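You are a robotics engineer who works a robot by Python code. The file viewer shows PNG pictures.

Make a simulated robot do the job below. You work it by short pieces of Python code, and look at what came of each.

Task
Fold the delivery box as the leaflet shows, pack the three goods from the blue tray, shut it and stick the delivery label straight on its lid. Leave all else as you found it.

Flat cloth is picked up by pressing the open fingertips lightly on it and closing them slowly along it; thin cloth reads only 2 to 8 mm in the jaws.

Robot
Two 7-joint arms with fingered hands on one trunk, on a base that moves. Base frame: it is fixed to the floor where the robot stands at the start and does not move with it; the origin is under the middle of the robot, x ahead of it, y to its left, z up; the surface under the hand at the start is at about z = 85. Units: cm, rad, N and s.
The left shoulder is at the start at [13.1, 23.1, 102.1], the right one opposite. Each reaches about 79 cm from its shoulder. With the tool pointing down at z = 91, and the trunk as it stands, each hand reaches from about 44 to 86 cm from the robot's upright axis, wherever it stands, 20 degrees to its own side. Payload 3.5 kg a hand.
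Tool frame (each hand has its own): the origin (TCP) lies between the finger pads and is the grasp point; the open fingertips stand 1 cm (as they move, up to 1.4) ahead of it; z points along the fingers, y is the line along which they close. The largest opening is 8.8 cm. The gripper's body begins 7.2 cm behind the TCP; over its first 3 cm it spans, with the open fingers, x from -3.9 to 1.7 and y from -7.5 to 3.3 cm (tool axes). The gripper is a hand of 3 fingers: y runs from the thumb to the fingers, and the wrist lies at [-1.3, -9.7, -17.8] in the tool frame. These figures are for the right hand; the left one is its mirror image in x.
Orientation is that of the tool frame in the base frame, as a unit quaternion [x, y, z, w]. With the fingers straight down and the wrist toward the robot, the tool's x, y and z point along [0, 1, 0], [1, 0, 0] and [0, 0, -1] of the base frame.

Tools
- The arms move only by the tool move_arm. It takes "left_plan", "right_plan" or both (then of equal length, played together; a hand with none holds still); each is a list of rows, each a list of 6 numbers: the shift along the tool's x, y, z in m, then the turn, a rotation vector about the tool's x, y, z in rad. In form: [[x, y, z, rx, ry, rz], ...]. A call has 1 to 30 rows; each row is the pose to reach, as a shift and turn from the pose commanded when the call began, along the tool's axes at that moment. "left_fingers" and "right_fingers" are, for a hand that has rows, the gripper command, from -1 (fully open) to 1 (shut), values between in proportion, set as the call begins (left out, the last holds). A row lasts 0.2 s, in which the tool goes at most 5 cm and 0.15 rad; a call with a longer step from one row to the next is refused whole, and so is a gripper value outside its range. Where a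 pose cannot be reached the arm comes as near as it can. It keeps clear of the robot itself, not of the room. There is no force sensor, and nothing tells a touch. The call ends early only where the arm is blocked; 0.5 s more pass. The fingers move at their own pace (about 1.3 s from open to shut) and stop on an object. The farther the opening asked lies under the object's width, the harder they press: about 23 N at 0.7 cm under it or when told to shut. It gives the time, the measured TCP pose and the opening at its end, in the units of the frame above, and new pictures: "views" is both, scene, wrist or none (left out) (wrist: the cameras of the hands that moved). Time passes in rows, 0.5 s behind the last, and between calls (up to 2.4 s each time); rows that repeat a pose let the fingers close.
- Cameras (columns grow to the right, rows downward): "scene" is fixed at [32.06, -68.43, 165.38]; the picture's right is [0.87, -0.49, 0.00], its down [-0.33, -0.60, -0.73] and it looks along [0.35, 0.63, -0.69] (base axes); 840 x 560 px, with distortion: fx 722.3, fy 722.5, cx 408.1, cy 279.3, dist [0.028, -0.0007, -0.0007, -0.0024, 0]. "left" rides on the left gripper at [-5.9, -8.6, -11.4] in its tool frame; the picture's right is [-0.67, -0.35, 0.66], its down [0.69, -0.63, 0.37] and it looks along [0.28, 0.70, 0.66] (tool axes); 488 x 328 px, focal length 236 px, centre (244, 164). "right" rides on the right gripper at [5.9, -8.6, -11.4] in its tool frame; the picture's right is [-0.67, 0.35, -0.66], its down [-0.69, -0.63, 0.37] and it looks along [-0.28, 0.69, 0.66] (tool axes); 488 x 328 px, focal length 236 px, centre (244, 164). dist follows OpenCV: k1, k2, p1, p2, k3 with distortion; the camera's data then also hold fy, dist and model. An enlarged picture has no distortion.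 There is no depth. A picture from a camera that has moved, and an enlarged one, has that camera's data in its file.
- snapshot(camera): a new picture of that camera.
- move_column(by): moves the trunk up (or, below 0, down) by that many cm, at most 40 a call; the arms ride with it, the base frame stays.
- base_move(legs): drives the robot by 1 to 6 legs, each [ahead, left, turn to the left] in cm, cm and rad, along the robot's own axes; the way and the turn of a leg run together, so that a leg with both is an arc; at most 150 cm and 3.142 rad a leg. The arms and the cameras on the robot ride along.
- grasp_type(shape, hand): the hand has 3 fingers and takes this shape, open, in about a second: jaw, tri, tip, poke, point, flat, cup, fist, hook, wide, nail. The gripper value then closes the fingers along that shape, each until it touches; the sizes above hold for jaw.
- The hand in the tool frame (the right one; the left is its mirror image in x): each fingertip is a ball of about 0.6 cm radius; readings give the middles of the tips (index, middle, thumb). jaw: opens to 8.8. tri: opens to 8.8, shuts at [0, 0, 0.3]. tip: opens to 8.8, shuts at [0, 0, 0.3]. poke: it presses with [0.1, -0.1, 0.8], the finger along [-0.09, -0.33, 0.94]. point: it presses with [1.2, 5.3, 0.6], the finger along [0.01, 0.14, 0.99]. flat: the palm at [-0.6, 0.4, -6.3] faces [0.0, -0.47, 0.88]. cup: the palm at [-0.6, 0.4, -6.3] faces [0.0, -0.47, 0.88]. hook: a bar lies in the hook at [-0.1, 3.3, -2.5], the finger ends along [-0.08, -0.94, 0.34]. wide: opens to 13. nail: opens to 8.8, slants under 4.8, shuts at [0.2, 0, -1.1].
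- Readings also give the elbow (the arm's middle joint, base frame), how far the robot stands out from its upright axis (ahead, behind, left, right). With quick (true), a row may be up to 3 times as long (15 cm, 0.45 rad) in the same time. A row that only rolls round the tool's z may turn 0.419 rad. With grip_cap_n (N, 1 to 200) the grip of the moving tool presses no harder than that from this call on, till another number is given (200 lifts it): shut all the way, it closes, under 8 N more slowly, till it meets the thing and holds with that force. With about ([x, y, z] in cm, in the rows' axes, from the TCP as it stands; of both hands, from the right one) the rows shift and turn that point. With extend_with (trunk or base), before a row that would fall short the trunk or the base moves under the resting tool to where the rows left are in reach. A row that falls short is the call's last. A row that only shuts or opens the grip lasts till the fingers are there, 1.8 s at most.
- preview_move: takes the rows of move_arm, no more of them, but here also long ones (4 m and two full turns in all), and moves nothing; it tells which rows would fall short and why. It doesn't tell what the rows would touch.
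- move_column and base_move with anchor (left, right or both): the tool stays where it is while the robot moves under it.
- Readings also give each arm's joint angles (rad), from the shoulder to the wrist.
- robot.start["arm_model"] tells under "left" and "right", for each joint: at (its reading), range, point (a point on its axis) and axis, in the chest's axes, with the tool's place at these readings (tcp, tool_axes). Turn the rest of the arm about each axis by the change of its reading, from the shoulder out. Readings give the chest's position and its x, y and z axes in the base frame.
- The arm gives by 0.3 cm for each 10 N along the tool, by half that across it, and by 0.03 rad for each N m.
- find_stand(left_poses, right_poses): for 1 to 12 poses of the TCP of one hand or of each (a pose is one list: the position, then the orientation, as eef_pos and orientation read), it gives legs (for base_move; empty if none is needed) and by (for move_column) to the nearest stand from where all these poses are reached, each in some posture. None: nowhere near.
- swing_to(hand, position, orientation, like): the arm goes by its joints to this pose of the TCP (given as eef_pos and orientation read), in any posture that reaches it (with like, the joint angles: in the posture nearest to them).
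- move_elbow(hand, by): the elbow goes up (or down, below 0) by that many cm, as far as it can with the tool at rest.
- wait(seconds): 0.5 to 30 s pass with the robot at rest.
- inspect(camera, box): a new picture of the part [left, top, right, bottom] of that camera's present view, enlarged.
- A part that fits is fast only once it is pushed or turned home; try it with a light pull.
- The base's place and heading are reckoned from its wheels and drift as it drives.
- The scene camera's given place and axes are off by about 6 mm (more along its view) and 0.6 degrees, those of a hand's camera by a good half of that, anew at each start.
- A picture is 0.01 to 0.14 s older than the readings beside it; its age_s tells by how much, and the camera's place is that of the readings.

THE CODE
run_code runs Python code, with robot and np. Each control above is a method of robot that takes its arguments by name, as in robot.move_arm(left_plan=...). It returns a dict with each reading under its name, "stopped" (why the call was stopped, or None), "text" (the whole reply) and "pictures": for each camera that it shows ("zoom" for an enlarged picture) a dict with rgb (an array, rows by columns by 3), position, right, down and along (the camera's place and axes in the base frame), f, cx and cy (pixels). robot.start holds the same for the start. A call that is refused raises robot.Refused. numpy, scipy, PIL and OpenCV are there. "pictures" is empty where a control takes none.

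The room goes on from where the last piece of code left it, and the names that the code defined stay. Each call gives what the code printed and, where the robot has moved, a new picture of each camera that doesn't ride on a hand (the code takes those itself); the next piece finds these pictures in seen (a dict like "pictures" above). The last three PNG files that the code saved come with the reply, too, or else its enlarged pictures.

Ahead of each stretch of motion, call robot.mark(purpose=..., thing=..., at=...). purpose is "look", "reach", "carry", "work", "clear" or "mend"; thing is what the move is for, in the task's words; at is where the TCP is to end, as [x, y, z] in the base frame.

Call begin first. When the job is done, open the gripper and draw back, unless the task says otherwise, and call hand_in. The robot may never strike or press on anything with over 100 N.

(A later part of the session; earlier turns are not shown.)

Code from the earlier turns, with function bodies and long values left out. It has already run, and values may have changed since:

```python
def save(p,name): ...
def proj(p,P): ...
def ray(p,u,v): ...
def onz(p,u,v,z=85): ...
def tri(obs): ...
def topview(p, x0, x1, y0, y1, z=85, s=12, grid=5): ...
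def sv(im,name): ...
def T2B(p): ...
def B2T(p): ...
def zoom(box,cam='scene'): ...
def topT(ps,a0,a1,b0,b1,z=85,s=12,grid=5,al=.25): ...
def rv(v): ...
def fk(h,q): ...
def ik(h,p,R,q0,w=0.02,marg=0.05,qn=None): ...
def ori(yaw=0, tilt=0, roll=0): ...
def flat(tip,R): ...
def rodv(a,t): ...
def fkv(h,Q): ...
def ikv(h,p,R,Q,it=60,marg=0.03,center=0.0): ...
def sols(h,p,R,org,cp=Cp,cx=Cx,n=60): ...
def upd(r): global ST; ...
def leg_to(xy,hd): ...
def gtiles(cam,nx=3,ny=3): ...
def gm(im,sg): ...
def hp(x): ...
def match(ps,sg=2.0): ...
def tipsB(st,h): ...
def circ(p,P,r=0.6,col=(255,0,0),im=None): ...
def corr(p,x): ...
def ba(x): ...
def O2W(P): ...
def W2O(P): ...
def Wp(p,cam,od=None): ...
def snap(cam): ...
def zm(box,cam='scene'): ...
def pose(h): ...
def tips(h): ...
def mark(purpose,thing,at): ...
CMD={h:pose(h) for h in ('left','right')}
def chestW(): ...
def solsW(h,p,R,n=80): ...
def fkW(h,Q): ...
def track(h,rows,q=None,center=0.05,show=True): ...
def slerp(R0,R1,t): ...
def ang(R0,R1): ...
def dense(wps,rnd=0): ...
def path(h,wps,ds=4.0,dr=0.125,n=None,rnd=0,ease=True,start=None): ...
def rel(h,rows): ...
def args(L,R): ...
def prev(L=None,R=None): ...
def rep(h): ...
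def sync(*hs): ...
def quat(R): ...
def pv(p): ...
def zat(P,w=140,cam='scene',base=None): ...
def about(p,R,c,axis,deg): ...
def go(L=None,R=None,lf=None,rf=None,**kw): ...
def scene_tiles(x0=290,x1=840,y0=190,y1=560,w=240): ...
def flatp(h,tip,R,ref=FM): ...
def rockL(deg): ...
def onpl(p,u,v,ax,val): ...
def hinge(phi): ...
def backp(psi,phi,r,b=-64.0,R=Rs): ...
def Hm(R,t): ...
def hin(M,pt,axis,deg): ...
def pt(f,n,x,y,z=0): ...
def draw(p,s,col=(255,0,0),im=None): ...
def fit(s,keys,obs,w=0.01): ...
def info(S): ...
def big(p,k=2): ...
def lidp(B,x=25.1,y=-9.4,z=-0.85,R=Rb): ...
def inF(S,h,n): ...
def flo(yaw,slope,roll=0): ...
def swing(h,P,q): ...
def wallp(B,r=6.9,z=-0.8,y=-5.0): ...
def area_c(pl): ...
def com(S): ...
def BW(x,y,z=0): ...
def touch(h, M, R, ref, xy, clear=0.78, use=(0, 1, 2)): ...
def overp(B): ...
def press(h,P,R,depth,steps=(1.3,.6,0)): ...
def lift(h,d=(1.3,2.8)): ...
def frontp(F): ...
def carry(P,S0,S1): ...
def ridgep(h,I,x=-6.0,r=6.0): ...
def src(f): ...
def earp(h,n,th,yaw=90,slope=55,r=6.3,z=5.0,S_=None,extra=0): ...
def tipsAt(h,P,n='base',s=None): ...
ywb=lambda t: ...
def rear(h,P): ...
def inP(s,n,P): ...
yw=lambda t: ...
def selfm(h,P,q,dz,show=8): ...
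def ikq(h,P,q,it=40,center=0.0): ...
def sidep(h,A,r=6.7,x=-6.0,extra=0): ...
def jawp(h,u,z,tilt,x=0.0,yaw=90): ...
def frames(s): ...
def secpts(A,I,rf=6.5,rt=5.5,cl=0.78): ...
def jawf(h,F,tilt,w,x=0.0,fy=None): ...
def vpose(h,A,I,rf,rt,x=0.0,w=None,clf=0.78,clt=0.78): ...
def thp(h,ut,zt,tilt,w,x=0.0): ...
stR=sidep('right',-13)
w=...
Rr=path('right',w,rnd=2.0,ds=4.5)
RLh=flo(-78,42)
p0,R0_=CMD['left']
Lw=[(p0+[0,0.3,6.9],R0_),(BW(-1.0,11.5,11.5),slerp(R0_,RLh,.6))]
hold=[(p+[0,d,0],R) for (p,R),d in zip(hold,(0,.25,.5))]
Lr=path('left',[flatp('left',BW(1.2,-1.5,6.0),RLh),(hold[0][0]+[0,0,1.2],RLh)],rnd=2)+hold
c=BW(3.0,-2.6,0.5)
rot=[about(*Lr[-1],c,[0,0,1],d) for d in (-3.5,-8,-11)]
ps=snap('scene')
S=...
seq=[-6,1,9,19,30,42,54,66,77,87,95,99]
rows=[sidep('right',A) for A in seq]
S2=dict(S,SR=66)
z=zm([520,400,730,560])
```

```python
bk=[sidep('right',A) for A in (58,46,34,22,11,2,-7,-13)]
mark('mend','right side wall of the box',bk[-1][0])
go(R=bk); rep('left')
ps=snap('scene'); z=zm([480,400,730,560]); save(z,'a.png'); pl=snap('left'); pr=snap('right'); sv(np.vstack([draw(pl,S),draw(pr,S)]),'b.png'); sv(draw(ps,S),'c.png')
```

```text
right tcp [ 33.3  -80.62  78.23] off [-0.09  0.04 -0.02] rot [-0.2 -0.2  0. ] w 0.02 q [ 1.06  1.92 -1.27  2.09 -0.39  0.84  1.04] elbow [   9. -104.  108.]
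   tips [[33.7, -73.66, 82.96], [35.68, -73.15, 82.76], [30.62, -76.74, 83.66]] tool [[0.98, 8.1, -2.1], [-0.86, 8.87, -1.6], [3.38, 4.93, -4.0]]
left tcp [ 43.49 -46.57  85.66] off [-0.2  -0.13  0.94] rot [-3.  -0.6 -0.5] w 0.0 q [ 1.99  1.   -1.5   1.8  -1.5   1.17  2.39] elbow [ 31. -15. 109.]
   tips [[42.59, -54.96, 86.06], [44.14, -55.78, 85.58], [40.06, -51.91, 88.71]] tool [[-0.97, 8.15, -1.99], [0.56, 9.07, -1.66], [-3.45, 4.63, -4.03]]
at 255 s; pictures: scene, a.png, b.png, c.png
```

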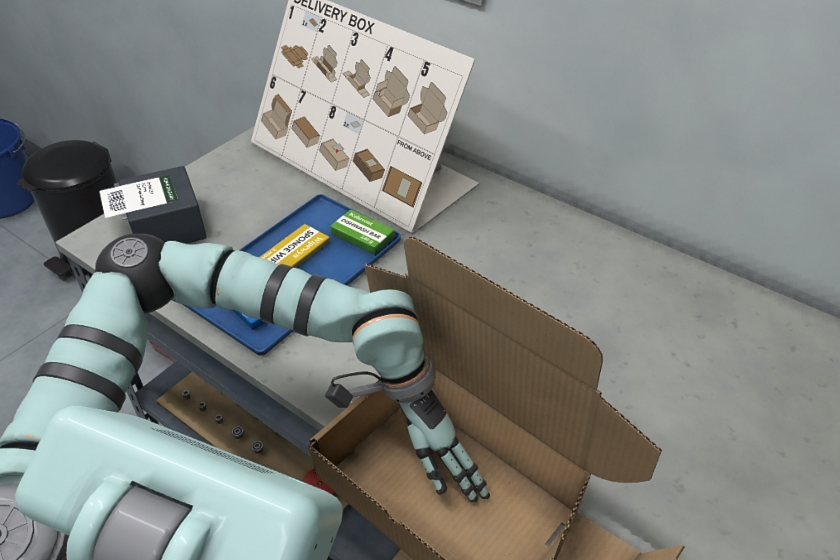

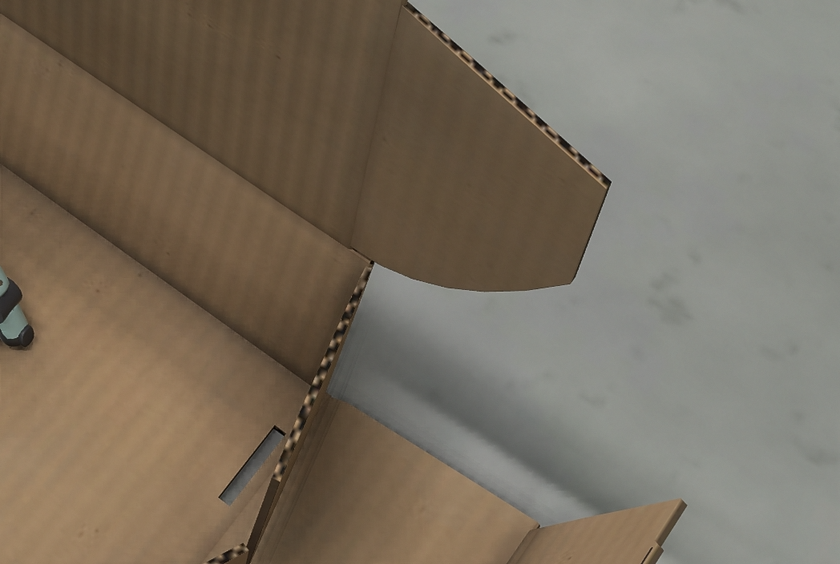

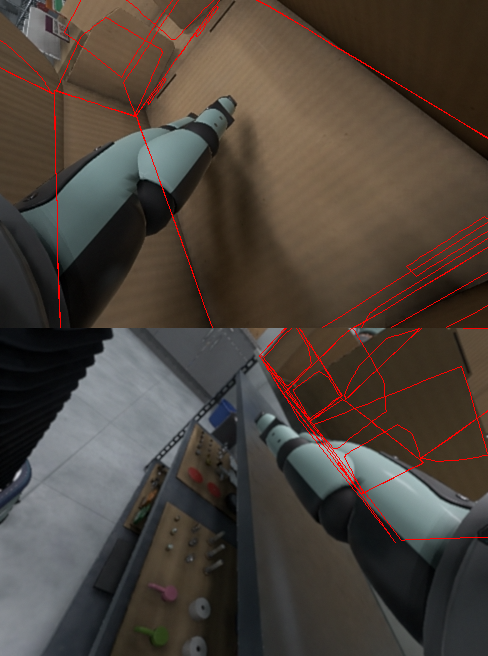

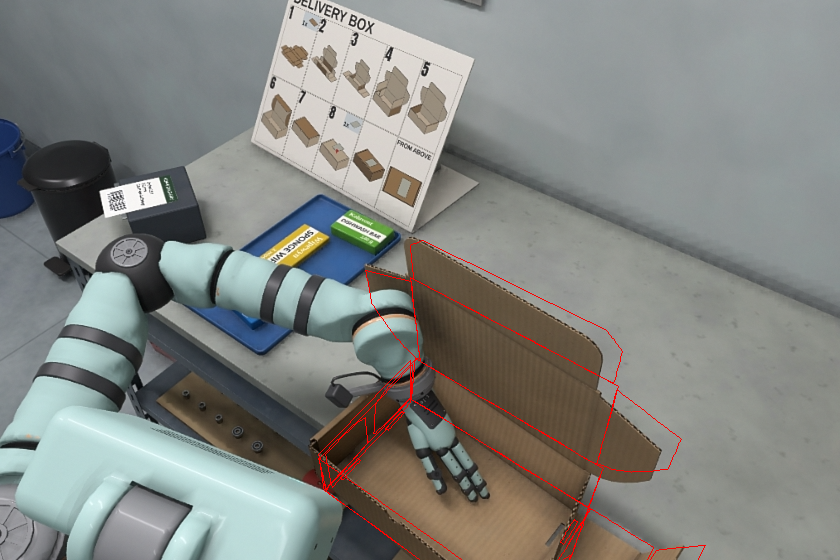

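```python
z2=zm([290,400,380,490]); z3=zm([490,490,595,560]); zl=zm([30,0,260,150],'left')
T0=dict(S,a=41,b=-52,yaw=-5)
obs=[(z,'base',6.3,-12.97,280,429),(z,'base',2.85,-12.97,223,501),(z,'BR',16.4,-13.35,371,263),(z,'DR',30.3,-19.55,609,183),(z,'IR',8.05,-30,682,501),(z,'SR',8.8,-21.65,539,525),(ps,'DL',30.3,19.55,366,265),(ps,'SL',-8.8,21.65,310,441),(z,'BR',14.8,-21.5,276,478),(z,'FR',-14.8,-21.5,246,547)]
S=fit(T0,['a','b','yaw','B','D','IR','SR','BR','FR'],obs)
sv(draw(z2,S),'a.png'); sv(draw(z3,S),'b.png'); sv(big(draw(zl,S)),'c.png'); print(inF(S,'left','base'),inF(S,'right','base'),com(S))
```

```text
{'a': 41.39, 'b': -51.68, 'yaw': -4.02, 'B': 85.03, 'D': 13.8, 'IR': 59.79, 'SR': 6.19, 'BR': 78.86, 'FR': 75.21} res mm [1.  0.4 0.6 0.6 0.2 0.4 2.5 1.  0.2 0.3]
[[ 1.43 -3.18  0.89]
 [ 3.03 -3.9   0.41]
 [-1.31 -0.32  3.54]] [[ -6.13 -22.47  -2.21]
 [ -4.18 -21.82  -2.41]
 [ -8.98 -25.75  -1.51]] [ 43.767 -52.669  92.986]
at 255 s; pictures: a.png, b.png, c.png
```

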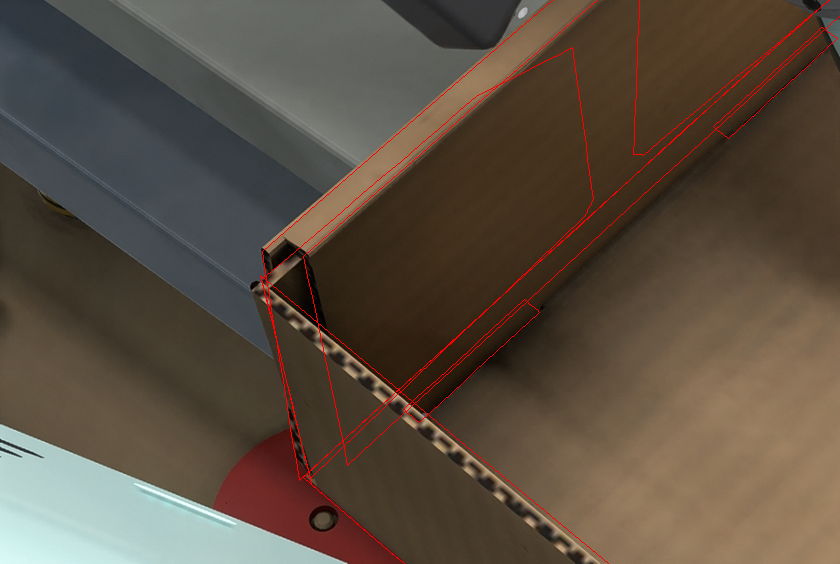

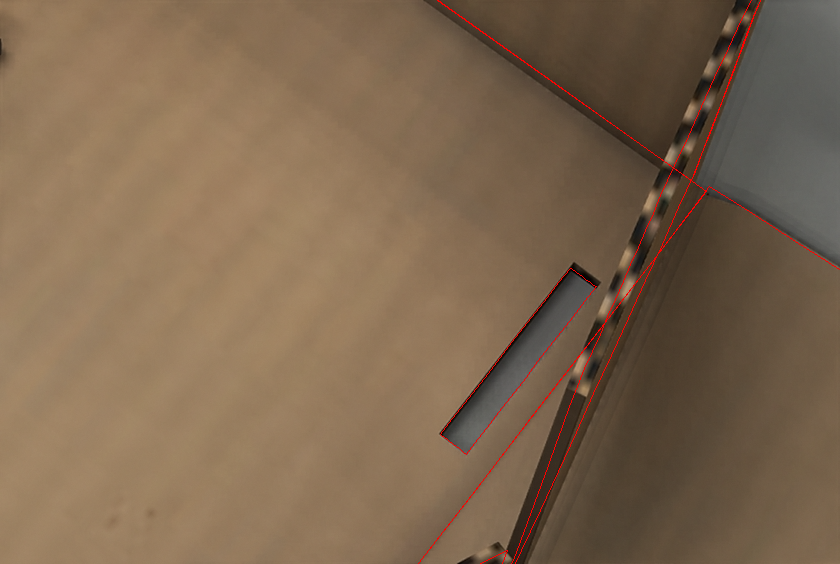

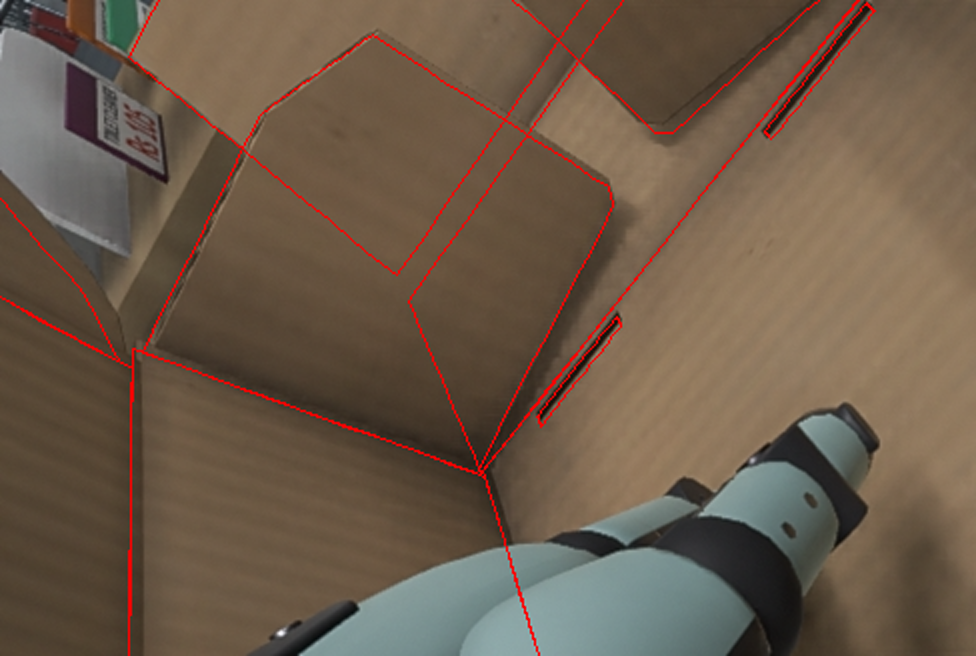

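```python
S['F']=86
ywf=lambda t: np.interp(t,[70,120,172],[92,104,118])
ths=[70,88,108,128,146,160,168,172]
ef=[earp('right','FR',t,ywf(t),z=np.interp(t,[70,172],[4.6,5.0]),r=6.4) for t in ths]
for t,P in zip(ths,ef): print(t,tipsAt('right',P).tolist(),'thumb in F',tipsAt('right',P,'F')[2])
st=earp('right','FR',70,92,z=4.8,r=6.4,extra=1.0)
w=[flatp('right',BW(-5.2,-27.0,-2.2),CMD['right'][1]),flatp('right',BW(-5.5,-28.6,3.0),flo(77,14)),flatp('right',BW(-4.5,-28.2,9.5),flo(82,32)),flatp('right',BW(-2.5,-21,9.8),flo(86,48)),st]
ap=path('right',w,rnd=2.0,ds=4.5)
for P in ap: print(tipsAt('right',P)[1])
ywb2=lambda t: np.interp(t,[72,120,172],[82,72,60]); slb=lambda t: np.interp(t,[72,172],[52,47])
thb=[74,90,108,128,146,160,168,172]
eb=[earp('right','BR',t,ywb2(t),slope=slb(t),z=4.7,r=6.4) for t in thb]
for t,P in zip(thb,eb): print(t,tipsAt('right',P).tolist(),{k:inP(S,'D',v).tolist() for k,v in rear('right',P).items() if k in('knuM','flange','wrist')})
track('right',ap+ef,show=3);
```

```text
70 [[-5.1, -17.0, 5.3], [-3.3, -16.3, 4.6], [-7.4, -19.1, 8.6]] thumb in F [-17.2 -19.1   1.9]
88 [[-4.4, -15.2, 5.3], [-2.6, -14.4, 4.7], [-6.6, -17.4, 8.6]] thumb in F [-17.2 -17.4   2.7]
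108 [[-4.1, -13.0, 5.4], [-2.4, -12.0, 4.7], [-6.1, -15.4, 8.7]] thumb in F [-17.2 -15.4   3.2]
128 [[-4.2, -10.6, 5.2], [-2.6, -9.4, 4.5], [-6.0, -13.1, 8.5]] thumb in F [-17.  -13.1   3.3]
146 [[-5.0, -8.7, 5.0], [-3.5, -7.4, 4.3], [-6.5, -11.4, 8.3]] thumb in F [-16.9 -11.4   2.8]
160 [[-6.1, -7.7, 5.0], [-4.7, -6.3, 4.3], [-7.5, -10.5, 8.3]] thumb in F [-16.9 -10.5   1.8]
168 [[-7.0, -7.3, 5.1], [-5.6, -5.9, 4.4], [-8.2, -10.1, 8.4]] thumb in F [-17.  -10.1   1. ]
172 [[-7.4, -7.1, 5.1], [-6.1, -5.7, 4.4], [-8.6, -10.0, 8.4]] thumb in F [-17.  -10.    0.7]
[ -4.6 -24.3  -2.2]
[ -5.3 -27.5  -0.5]
[ -5.4 -28.4   2.9]
[ -5.1 -28.3   5.6]
[ -4.8 -28.2   7.9]
[ -4.3 -27.2   9.5]
[ -3.5 -24.2   9.7]
[ -2.7 -21.3   9.5]
[ -3.3 -18.3   6.3]
[ -3.6 -17.2   4.8]
74 [[2.5, -16.1, 4.9], [4.4, -15.6, 4.3], [-0.2, -17.8, 8.1]] {'knuM': [20.4, -20.7, 5.2], 'flange': [28.4, -24.5, 5.1], 'wrist': [36.0, -26.2, 3.2]}
90 [[1.2, -14.4, 5.2], [3.1, -14.1, 4.6], [-1.7, -16.1, 8.4]] {'knuM': [20.8, -19.2, 6.7], 'flange': [28.9, -23.1, 6.9], 'wrist': [36.4, -24.9, 5.1]}
108 [[0.9, -12.3, 5.3], [2.8, -12.1, 4.7], [-2.1, -13.8, 8.5]] {'knuM': [21.0, -17.3, 7.4], 'flange': [29.0, -21.1, 7.9], 'wrist': [36.6, -23.0, 6.2]}
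128 [[1.6, -10.1, 5.4], [3.6, -10.0, 4.7], [-1.5, -11.4, 8.4]] {'knuM': [20.9, -15.1, 7.1], 'flange': [28.9, -19.0, 7.9], 'wrist': [36.4, -21.1, 6.4]}
146 [[2.9, -8.4, 5.4], [4.9, -8.5, 4.8], [-0.3, -9.6, 8.4]] {'knuM': [20.7, -13.5, 6.2], 'flange': [28.7, -17.3, 7.3], 'wrist': [36.2, -19.5, 6.1]}
160 [[4.2, -7.4, 5.4], [6.2, -7.6, 4.8], [0.9, -8.4, 8.4]] {'knuM': [20.5, -12.6, 5.2], 'flange': [28.4, -16.3, 6.6], 'wrist': [36.0, -18.6, 5.5]}
168 [[5.0, -7.0, 5.4], [7.0, -7.3, 4.8], [1.7, -7.9, 8.4]] {'knuM': [20.3, -12.2, 4.6], 'flange': [28.3, -15.9, 6.1], 'wrist': [35.8, -18.2, 5.1]}
172 [[5.5, -6.8, 5.4], [7.4, -7.1, 4.8], [2.2, -7.7, 8.4]] {'knuM': [20.3, -12.0, 4.3], 'flange': [28.2, -15.7, 5.9], 'wrist': [35.8, -18.1, 4.9]}
0 [ 1.04  1.94 -1.28  2.03 -0.37  0.93  0.95] err 0.00 elbow [   8. -104.  109.] wrist [ 31. -98.  92.]
3 [ 1.08  2.18 -1.04  2.03 -0.66  1.21  1.22] err 0.00 elbow [   4. -102.  114.] wrist [  31. -100.  104.]
6 [ 1.08  1.87 -0.44  1.98 -1.39  1.73  1.73] err 0.00 elbow [  10. -104.  109.] wrist [ 35. -90. 115.]
9 [ 1.46  1.45 -0.68  2.11 -1.92  2.07  1.99] err 0.00 elbow [  21. -101.  104.] wrist [ 37. -78. 113.]
12 [ 1.66  1.28 -0.89  2.   -1.94  2.05  1.93] err 0.00 elbow [ 26. -97. 105.] wrist [ 40. -73. 113.]
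15 [ 1.81  1.12 -1.04  1.96 -1.89  1.98  1.86] err 0.00 elbow [ 29. -92. 106.] wrist [ 40. -66. 112.]
17 [ 1.85  1.11 -1.08  1.98 -1.84  1.94  1.86] err 0.00 elbow [ 30. -92. 107.] wrist [ 39. -65. 112.]
at 255 s; pictures: none, as the robot has not moved
```

```python
ef=[earp('right','FR',t,ywf(t),z=np.interp(t,[70,172],[4.7,5.5]),r=6.4) for t in ths]
prev(R=ap+ef)
mark('mend','front right ear of the box',ef[-1][0])
go(R=ap)
pl=snap('left'); pr=snap('right'); sv(np.vstack([draw(pl,S),draw(pr,S)]),'b.png'); prev(R=ef)
```

```text
every row is in reach
right fingertips at the last pose, as now bent (base frame): [[53.7, -40.1, 90.6], [54.6, -38.4, 89.8], [53.5, -43.3, 93.8]]
right tcp [ 35.25 -77.14  92.51] off [-0.12  0.17  0.04] rot [-0.2 -0.3 -0.1] w 0.02 q [ 1.44  1.46 -0.64  2.13 -1.93  2.1   2.  ] elbow [  22. -100.  104.]
   tips [[34.59, -68.94, 90.69], [36.45, -68.55, 89.9], [32.1, -70.81, 93.81]] tool [[0.98, 8.1, -2.1], [-0.86, 8.87, -1.6], [3.38, 4.93, -4.0]]
every row is in reach
right fingertips at the last pose, as now bent (base frame): [[53.7, -40.1, 90.6], [54.6, -38.4, 89.8], [53.5, -43.3, 93.8]]
at 257 s; pictures: scene, b.png
```

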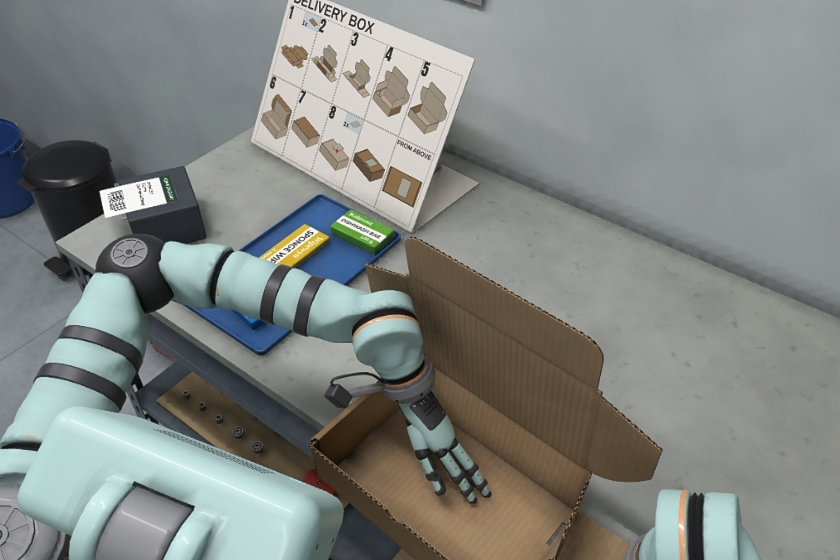

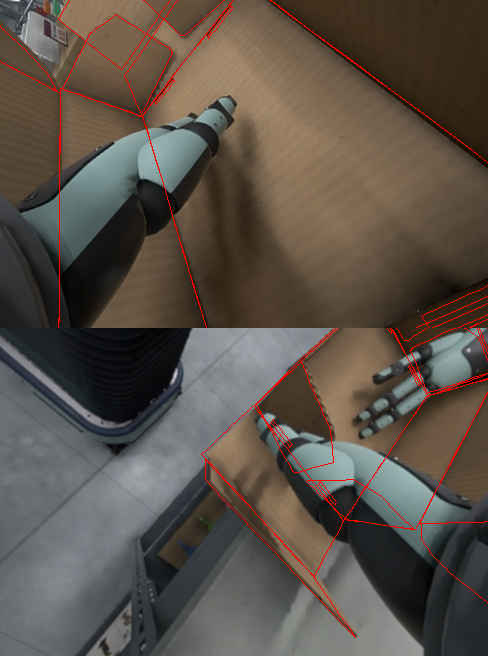

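```python
go(R=ef[:-1])
S2=dict(S,FR=168); pl=snap('left'); pr=snap('right'); sv(np.vstack([draw(pl,S2),draw(pr,S2)]),'b.png'); z=zm([400,470,535,560]); sv(draw(z,S2),'a.png'); print(inF(S,'right','base'))
```

```text
right tcp [ 37.95 -65.65  92.53] off [ 0.03 -0.12 -0.04] rot [-0.4 -0.3 -0. ] w 8.08 q [ 1.72  1.05 -0.86  1.99 -2.03  2.16  1.81] elbow [ 31. -91. 104.]
   tips [[34.02, -58.54, 90.66], [35.35, -57.28, 89.84], [32.42, -61.24, 93.8]] tool [[0.86, 8.03, -2.06], [-0.85, 8.98, -1.63], [3.38, 4.93, -4.0]]
[[ -6.87  -7.36   5.49]
 [ -5.63  -6.01   4.67]
 [ -8.28 -10.16   8.63]]
at 259 s; pictures: scene, b.png, a.png
```

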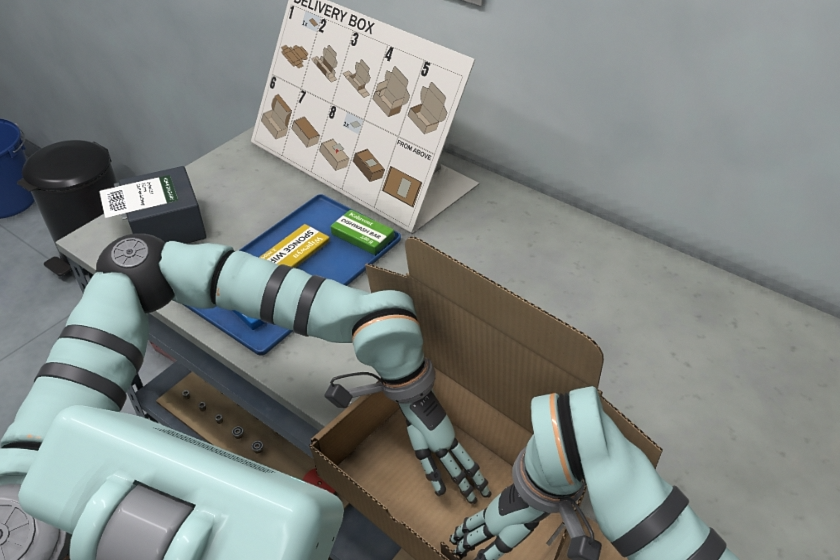

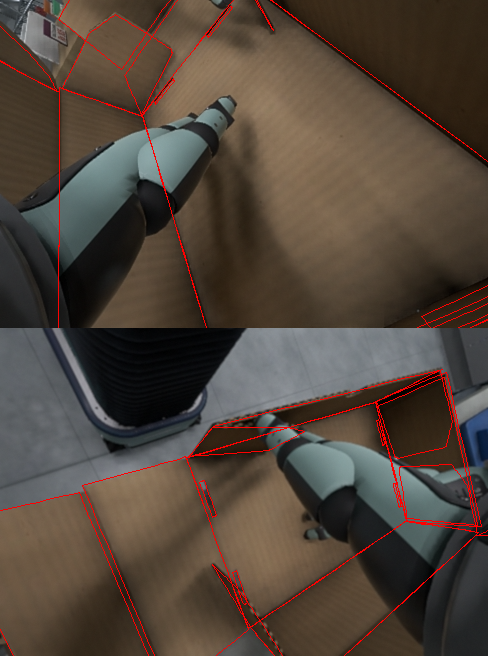

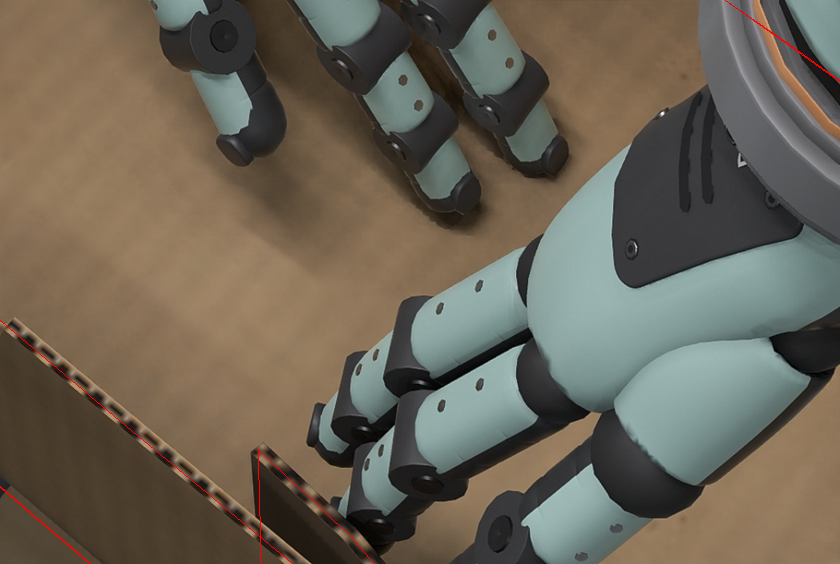

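```python
bk=[earp('right','FR',t,ywf(t),z=np.interp(t,[70,172],[4.7,5.5]),r=6.4) for t in (171,171,160,140,118,97,78)]
stb=earp('right','BR',76,82,slope=52,z=4.7,r=6.4,extra=0.8)
mid=flatp('right',BW(0.5,-17.0,4.8),flo(83,53))
ap=path('right',[mid,stb],start=bk[-1],rnd=1.5)
for P in bk+ap: print(tipsAt('right',P).tolist())
mark('mend','back right ear of the box',eb[-1][0])
go(R=bk+ap)
S2=dict(S,FR=87); pl=snap('left'); pr=snap('right'); sv(np.vstack([draw(pl,S2),draw(pr,S2)]),'b.png'); zl=zm([100,0,280,120],'left'); sv(big(draw(zl,S2)),'a.png')
```

```text
[[-7.3, -7.2, 5.6], [-6.0, -5.7, 4.9], [-8.6, -10.1, 8.9]]
[[-7.3, -7.2, 5.6], [-6.0, -5.7, 4.9], [-8.6, -10.1, 8.9]]
[[-6.2, -7.7, 5.5], [-4.8, -6.3, 4.8], [-7.6, -10.5, 8.8]]
[[-4.6, -9.2, 5.4], [-3.1, -8.0, 4.7], [-6.2, -11.9, 8.7]]
[[-4.1, -11.8, 5.6], [-2.5, -10.8, 4.9], [-6.0, -14.3, 8.9]]
[[-4.2, -14.3, 5.6], [-2.5, -13.3, 4.9], [-6.3, -16.6, 8.9]]
[[-4.7, -16.2, 5.4], [-2.9, -15.4, 4.7], [-7.0, -18.4, 8.7]]
[[-2.9, -16.9, 5.5], [-1.1, -16.2, 4.8], [-5.4, -18.9, 8.7]]
[[0.8, -17.0, 5.2], [2.7, -16.5, 4.5], [-1.9, -18.9, 8.4]]
[[2.4, -16.6, 5.0], [4.3, -16.2, 4.3], [-0.3, -18.4, 8.1]]
right tcp [ 41.71 -76.47  91.42] off [-0.15  0.18 -0.14] rot [-0.4  0.3 -0. ] w 8.08 q [ 1.49  1.33 -0.72  1.9  -2.03  2.06  2.05] elbow [ 24. -99. 103.]
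   tips [[42.39, -68.32, 90.07], [44.66, -67.92, 89.31], [39.69, -69.76, 93.04]] tool [[1.03, 7.95, -2.11], [-1.11, 9.04, -1.78], [3.38, 4.93, -4.0]]
at 262 s; pictures: scene, b.png, a.png
```

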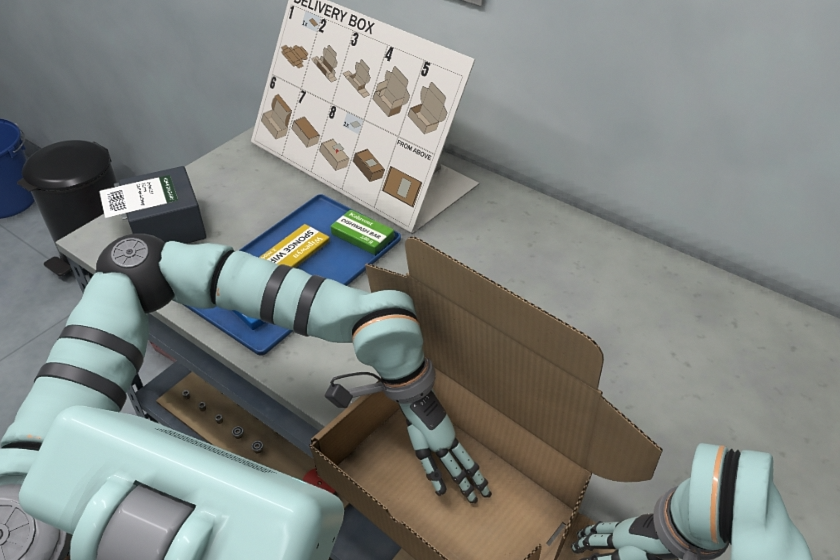

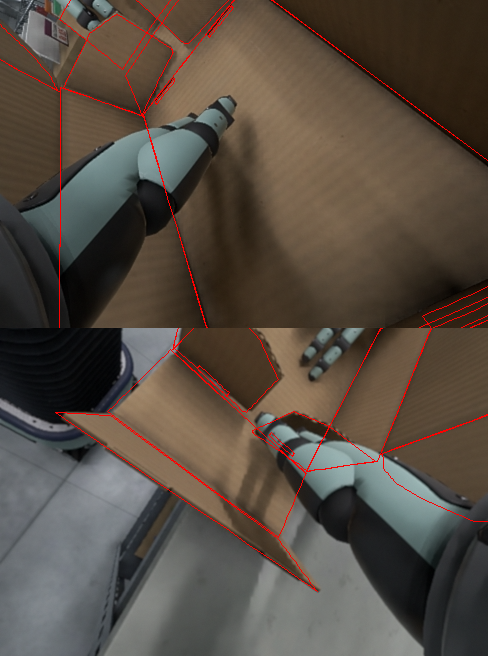

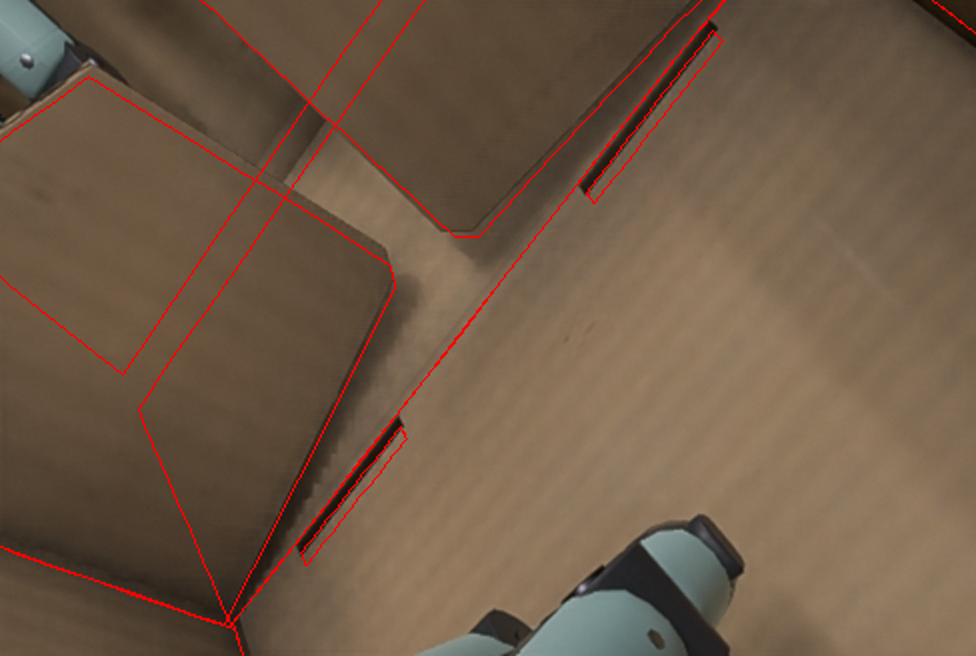

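```python
S['FR']=87
track('right',eb,show=2)
go(R=eb[1:-1]+[earp('right','BR',171,60,slope=47,z=4.7,r=6.4)])
z=zm([440,440,620,560]); sv(draw(z,dict(S,BR=171)),'a.png'); print(inF(S,'right','base'))
bk=[earp('right','BR',t,ywb2(t),slope=slb(t),z=z_,r=6.4) for t,z_ in ((160,4.7),(140,4.7),(118,4.8),(97,5.0),(79,5.4))]
bk+=[flatp('right',BW(2.6,-18.0,7.8),flo(80,46)),flatp('right',BW(0.5,-21.0,10.0),flo(80,40))]
go(R=bk)
S2=dict(S,BR=87); zl=zm([60,0,280,150],'left'); sv(big(draw(zl,S2)),'b.png'); z=zm([490,490,595,560]); sv(draw(z,S2),'c.png')
```

```text
0 [ 1.52  1.32 -0.77  1.88 -2.01  2.03  2.07] err 0.00 elbow [ 24. -98. 103.] wrist [ 43. -78. 112.]
2 [ 1.53  1.29 -0.76  2.   -2.    1.97  2.38] err 0.00 elbow [ 25. -98. 103.] wrist [ 40. -75. 112.]
4 [ 1.59  1.18 -0.8   1.98 -2.06  1.93  2.62] err 0.00 elbow [ 28. -95. 103.] wrist [ 40. -71. 111.]
6 [ 1.61  1.13 -0.83  1.93 -2.11  1.9   2.72] err 0.00 elbow [ 29. -94. 102.] wrist [ 41. -70. 111.]
7 [ 1.62  1.13 -0.84  1.92 -2.11  1.9   2.73] err 0.00 elbow [ 29. -94. 102.] wrist [ 42. -70. 111.]
right tcp [ 42.37 -66.25  91.23] off [-0.04  0.04 -0.02] rot [-0.3 -0.2  0.2] w 8.08 q [ 1.54  1.08 -0.71  1.95 -2.22  2.03  2.68] elbow [ 29. -93. 100.]
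   tips [[46.08, -58.86, 90.62], [48.1, -59.34, 89.88], [42.87, -59.41, 93.38]] tool [[1.03, 7.95, -2.11], [-0.91, 8.88, -1.63], [3.38, 4.93, -4.0]]
[[ 5.18 -6.84  5.45]
 [ 7.23 -7.17  4.71]
 [ 2.02 -7.6   8.21]]
right tcp [ 38.16 -81.8   95.52] off [ 0.23 -0.38  0.1 ] rot [-0.1 -0.   0. ] w 8.08 q [ 1.21  1.63 -0.42  1.92 -1.64  1.89  1.9 ] elbow [  16. -103.  105.]
   tips [[38.57, -73.53, 95.93], [40.61, -72.97, 95.33], [35.81, -75.64, 98.4]] tool [[1.03, 7.95, -2.11], [-0.88, 8.96, -1.71], [3.38, 4.93, -4.0]]
at 266 s; pictures: scene, a.png, b.png, c.png
```

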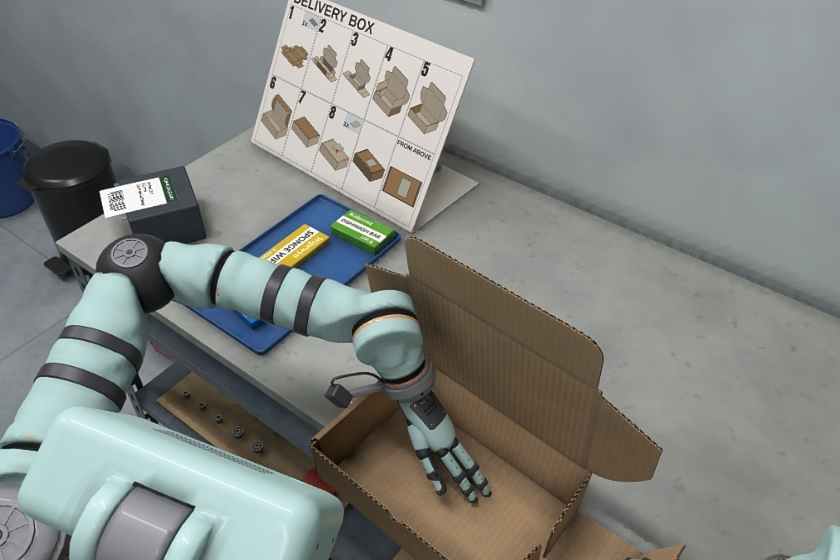

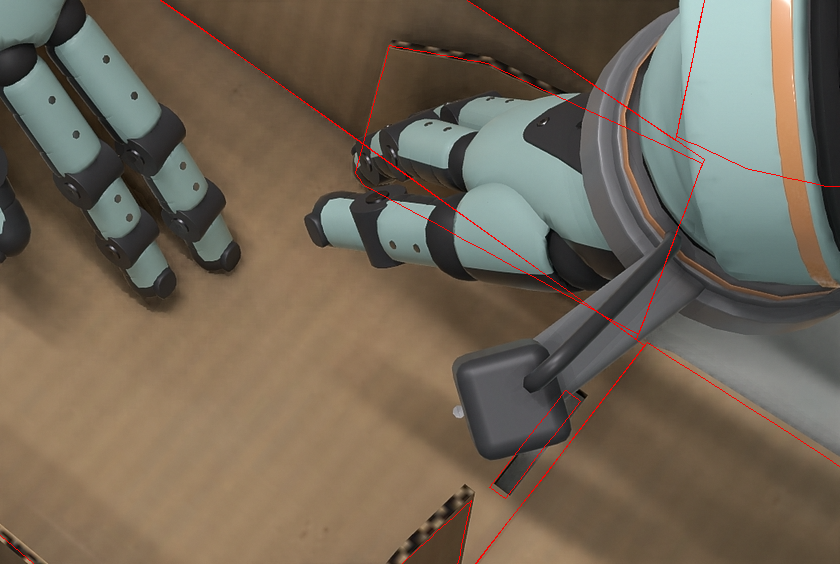

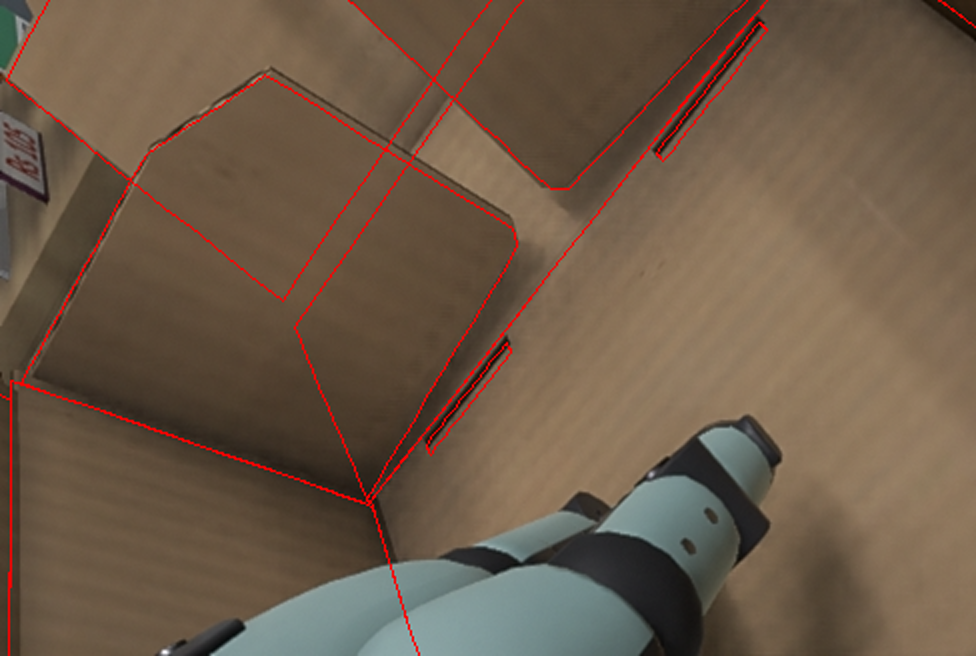

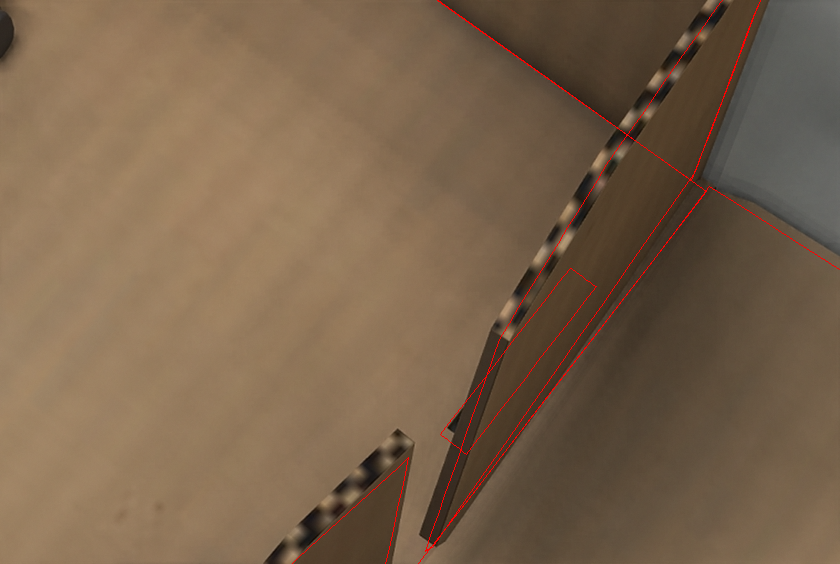

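```python
S['BR']=87
st=sidep('right',-11)
w1=flatp('right',BW(-3.0,-27.8,9.8),flo(78,30)); w2=flatp('right',BW(-6.2,-28.5,4.0),flo(74,14)); w3=flatp('right',BW(-6.2,-26.5,-2.2),st[1])
ap=path('right',[w1,w2,w3,st],rnd=2.0)
c=tips('left')[1]; rot=[about(*CMD['left'],c,[0,0,1],d) for d in (-2,-4,-5.5)]
print(inP(S,'D',rear('left',pose('left'))['wrist']))
seq=[-4,3,11,20,31,42,54,66,77,87,95,99]
rows=[sidep('right',A) for A in seq]
prev(rot,ap+rows)
mark('reach','right side wall of the box',st[0])
go(L=rot,R=ap)
mark('work','right side wall of the box',rows[-1][0])
go(R=rows[:6]); rep('left')
S2=dict(S,SR=42)
z=zm([520,400,730,560]); sv(draw(z,S2),'a.png'); sv(np.vstack([draw(snap('left'),S2),draw(snap('right'),S2)]),'b.png')
```

```text
[29.4 11.7  5.2]
every row is in reach
left fingertips at the last pose, as now bent (base frame): [[61.1, -33.1, 84.7], [63.2, -33.1, 84.1], [58.0, -31.1, 87.5]]
right fingertips at the last pose, as now bent (base frame): [[60.3, -45.4, 92.1], [61.9, -44.0, 91.8], [59.0, -49.3, 93.6]]
left tcp [ 44.44 -46.63  85.5 ] off [-0.13 -0.21  0.78] rot [-3.2 -0.3 -0.7] w 0.0 q [ 1.99  0.97 -1.49  1.73 -1.45  1.22  2.22] elbow [ 32. -16. 108.]
   tips [[42.71, -54.89, 85.93], [44.48, -55.73, 85.56], [40.49, -51.59, 88.56]] tool [[-0.97, 8.15, -1.99], [0.86, 8.89, -1.73], [-3.45, 4.63, -4.03]]
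right tcp [ 30.81 -78.44  78.42] off [-0.16  0.08 -0.05] rot [-0.4  0.  -0. ] w 8.08 q [ 0.98  2.   -1.22  2.26 -0.24  0.64  1.05] elbow [   8. -104.  110.]
   tips [[31.69, -71.64, 83.09], [33.82, -71.13, 83.05], [28.46, -74.33, 83.84]] tool [[1.03, 7.95, -2.11], [-0.88, 8.96, -1.71], [3.38, 4.93, -4.0]]
right tcp [ 33.34 -78.46  85.33] off [-0.04 -0.13  0.12] rot [-0.2 -0.1 -0.2] w 8.08 q [ 1.01  2.03 -0.93  2.21 -0.57  0.86  1.46] elbow [   7. -103.  111.]
   tips [[33.84, -71.33, 89.15], [35.81, -70.87, 88.69], [30.81, -74.05, 90.41]] tool [[0.99, 7.8, -1.96], [-0.84, 8.52, -1.29], [3.38, 4.93, -4.0]]
left tcp [ 44.45 -46.64  85.48] off [-0.11 -0.22  0.76] rot [-3.2 -0.3 -0.7] w 0.0 q [ 1.99  0.97 -1.49  1.73 -1.45  1.22  2.22] elbow [ 32. -16. 108.]
   tips [[42.73, -54.89, 85.91], [44.5, -55.79, 85.49], [40.51, -51.6, 88.54]] tool [[-0.97, 8.15, -1.99], [0.87, 8.95, -1.69], [-3.45, 4.63, -4.03]]
at 270 s; pictures: scene, a.png, b.png
```

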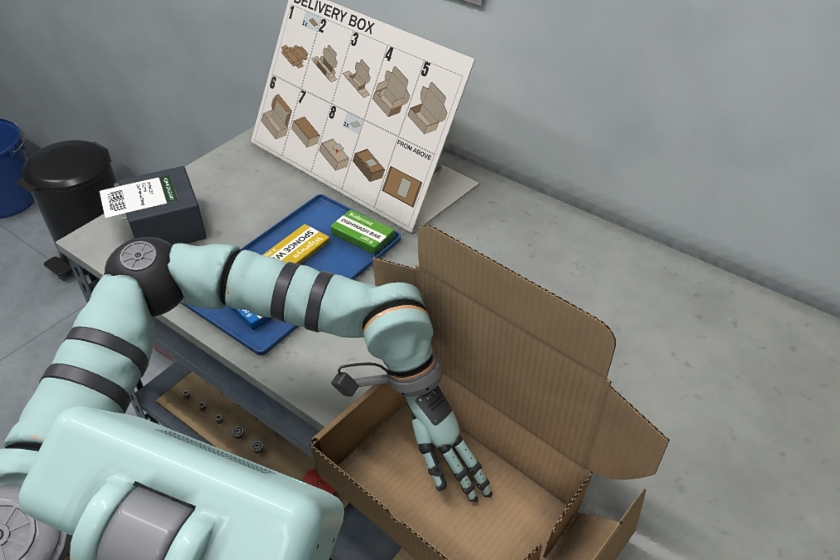

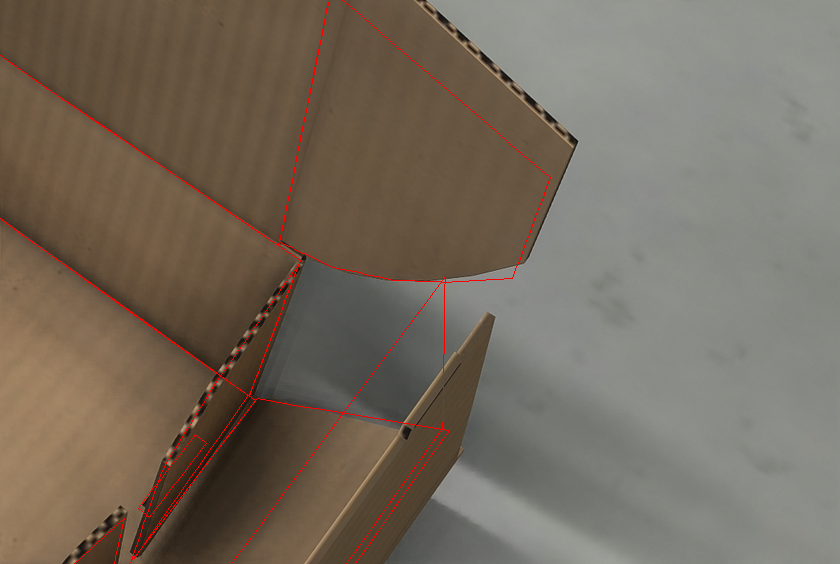

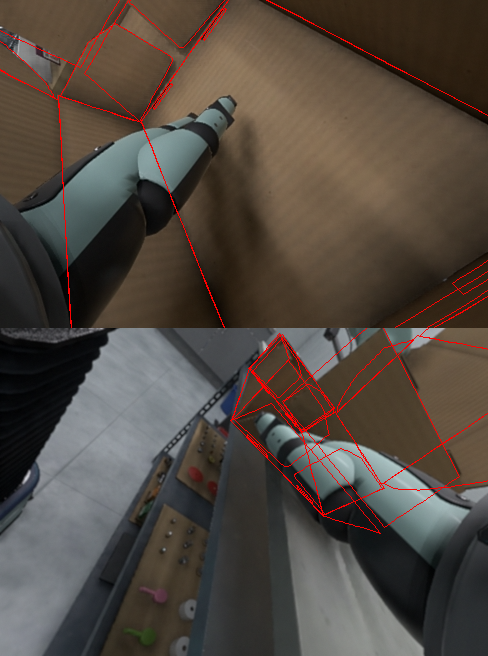

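```python
go(R=[sidep('right',A) for A in (49,56,62)]); rep('left')
S2=dict(S,SR=60)
z=zm([520,400,730,560]); sv(draw(z,S2),'a.png'); zl=zm([40,0,280,160],'left'); sv(big(draw(zl,S2)),'b.png')
```

```text
right tcp [ 35.72 -77.29  87.  ] off [ 0.1  -0.24 -0.24] rot [-0.4 -0.1 -0.1] w 8.08 q [ 1.06  1.91 -0.81  2.14 -0.81  0.98  1.68] elbow [  10. -104.  109.]
   tips [[36.08, -69.62, 90.64], [38.07, -69.23, 90.73], [33.08, -72.73, 91.89]] tool [[0.96, 8.19, -2.06], [-0.94, 8.92, -2.0], [3.38, 4.93, -4.0]]
left tcp [ 44.47 -46.62  85.49] off [-0.09 -0.2   0.77] rot [-3.3 -0.2 -0.6] w 0.0 q [ 1.99  0.97 -1.49  1.73 -1.45  1.22  2.22] elbow [ 32. -16. 108.]
   tips [[42.76, -54.88, 85.94], [44.59, -55.72, 85.44], [40.54, -51.59, 88.57]] tool [[-0.97, 8.15, -1.99], [0.92, 8.91, -1.61], [-3.45, 4.63, -4.03]]
at 271 s; pictures: scene, a.png, b.png
```

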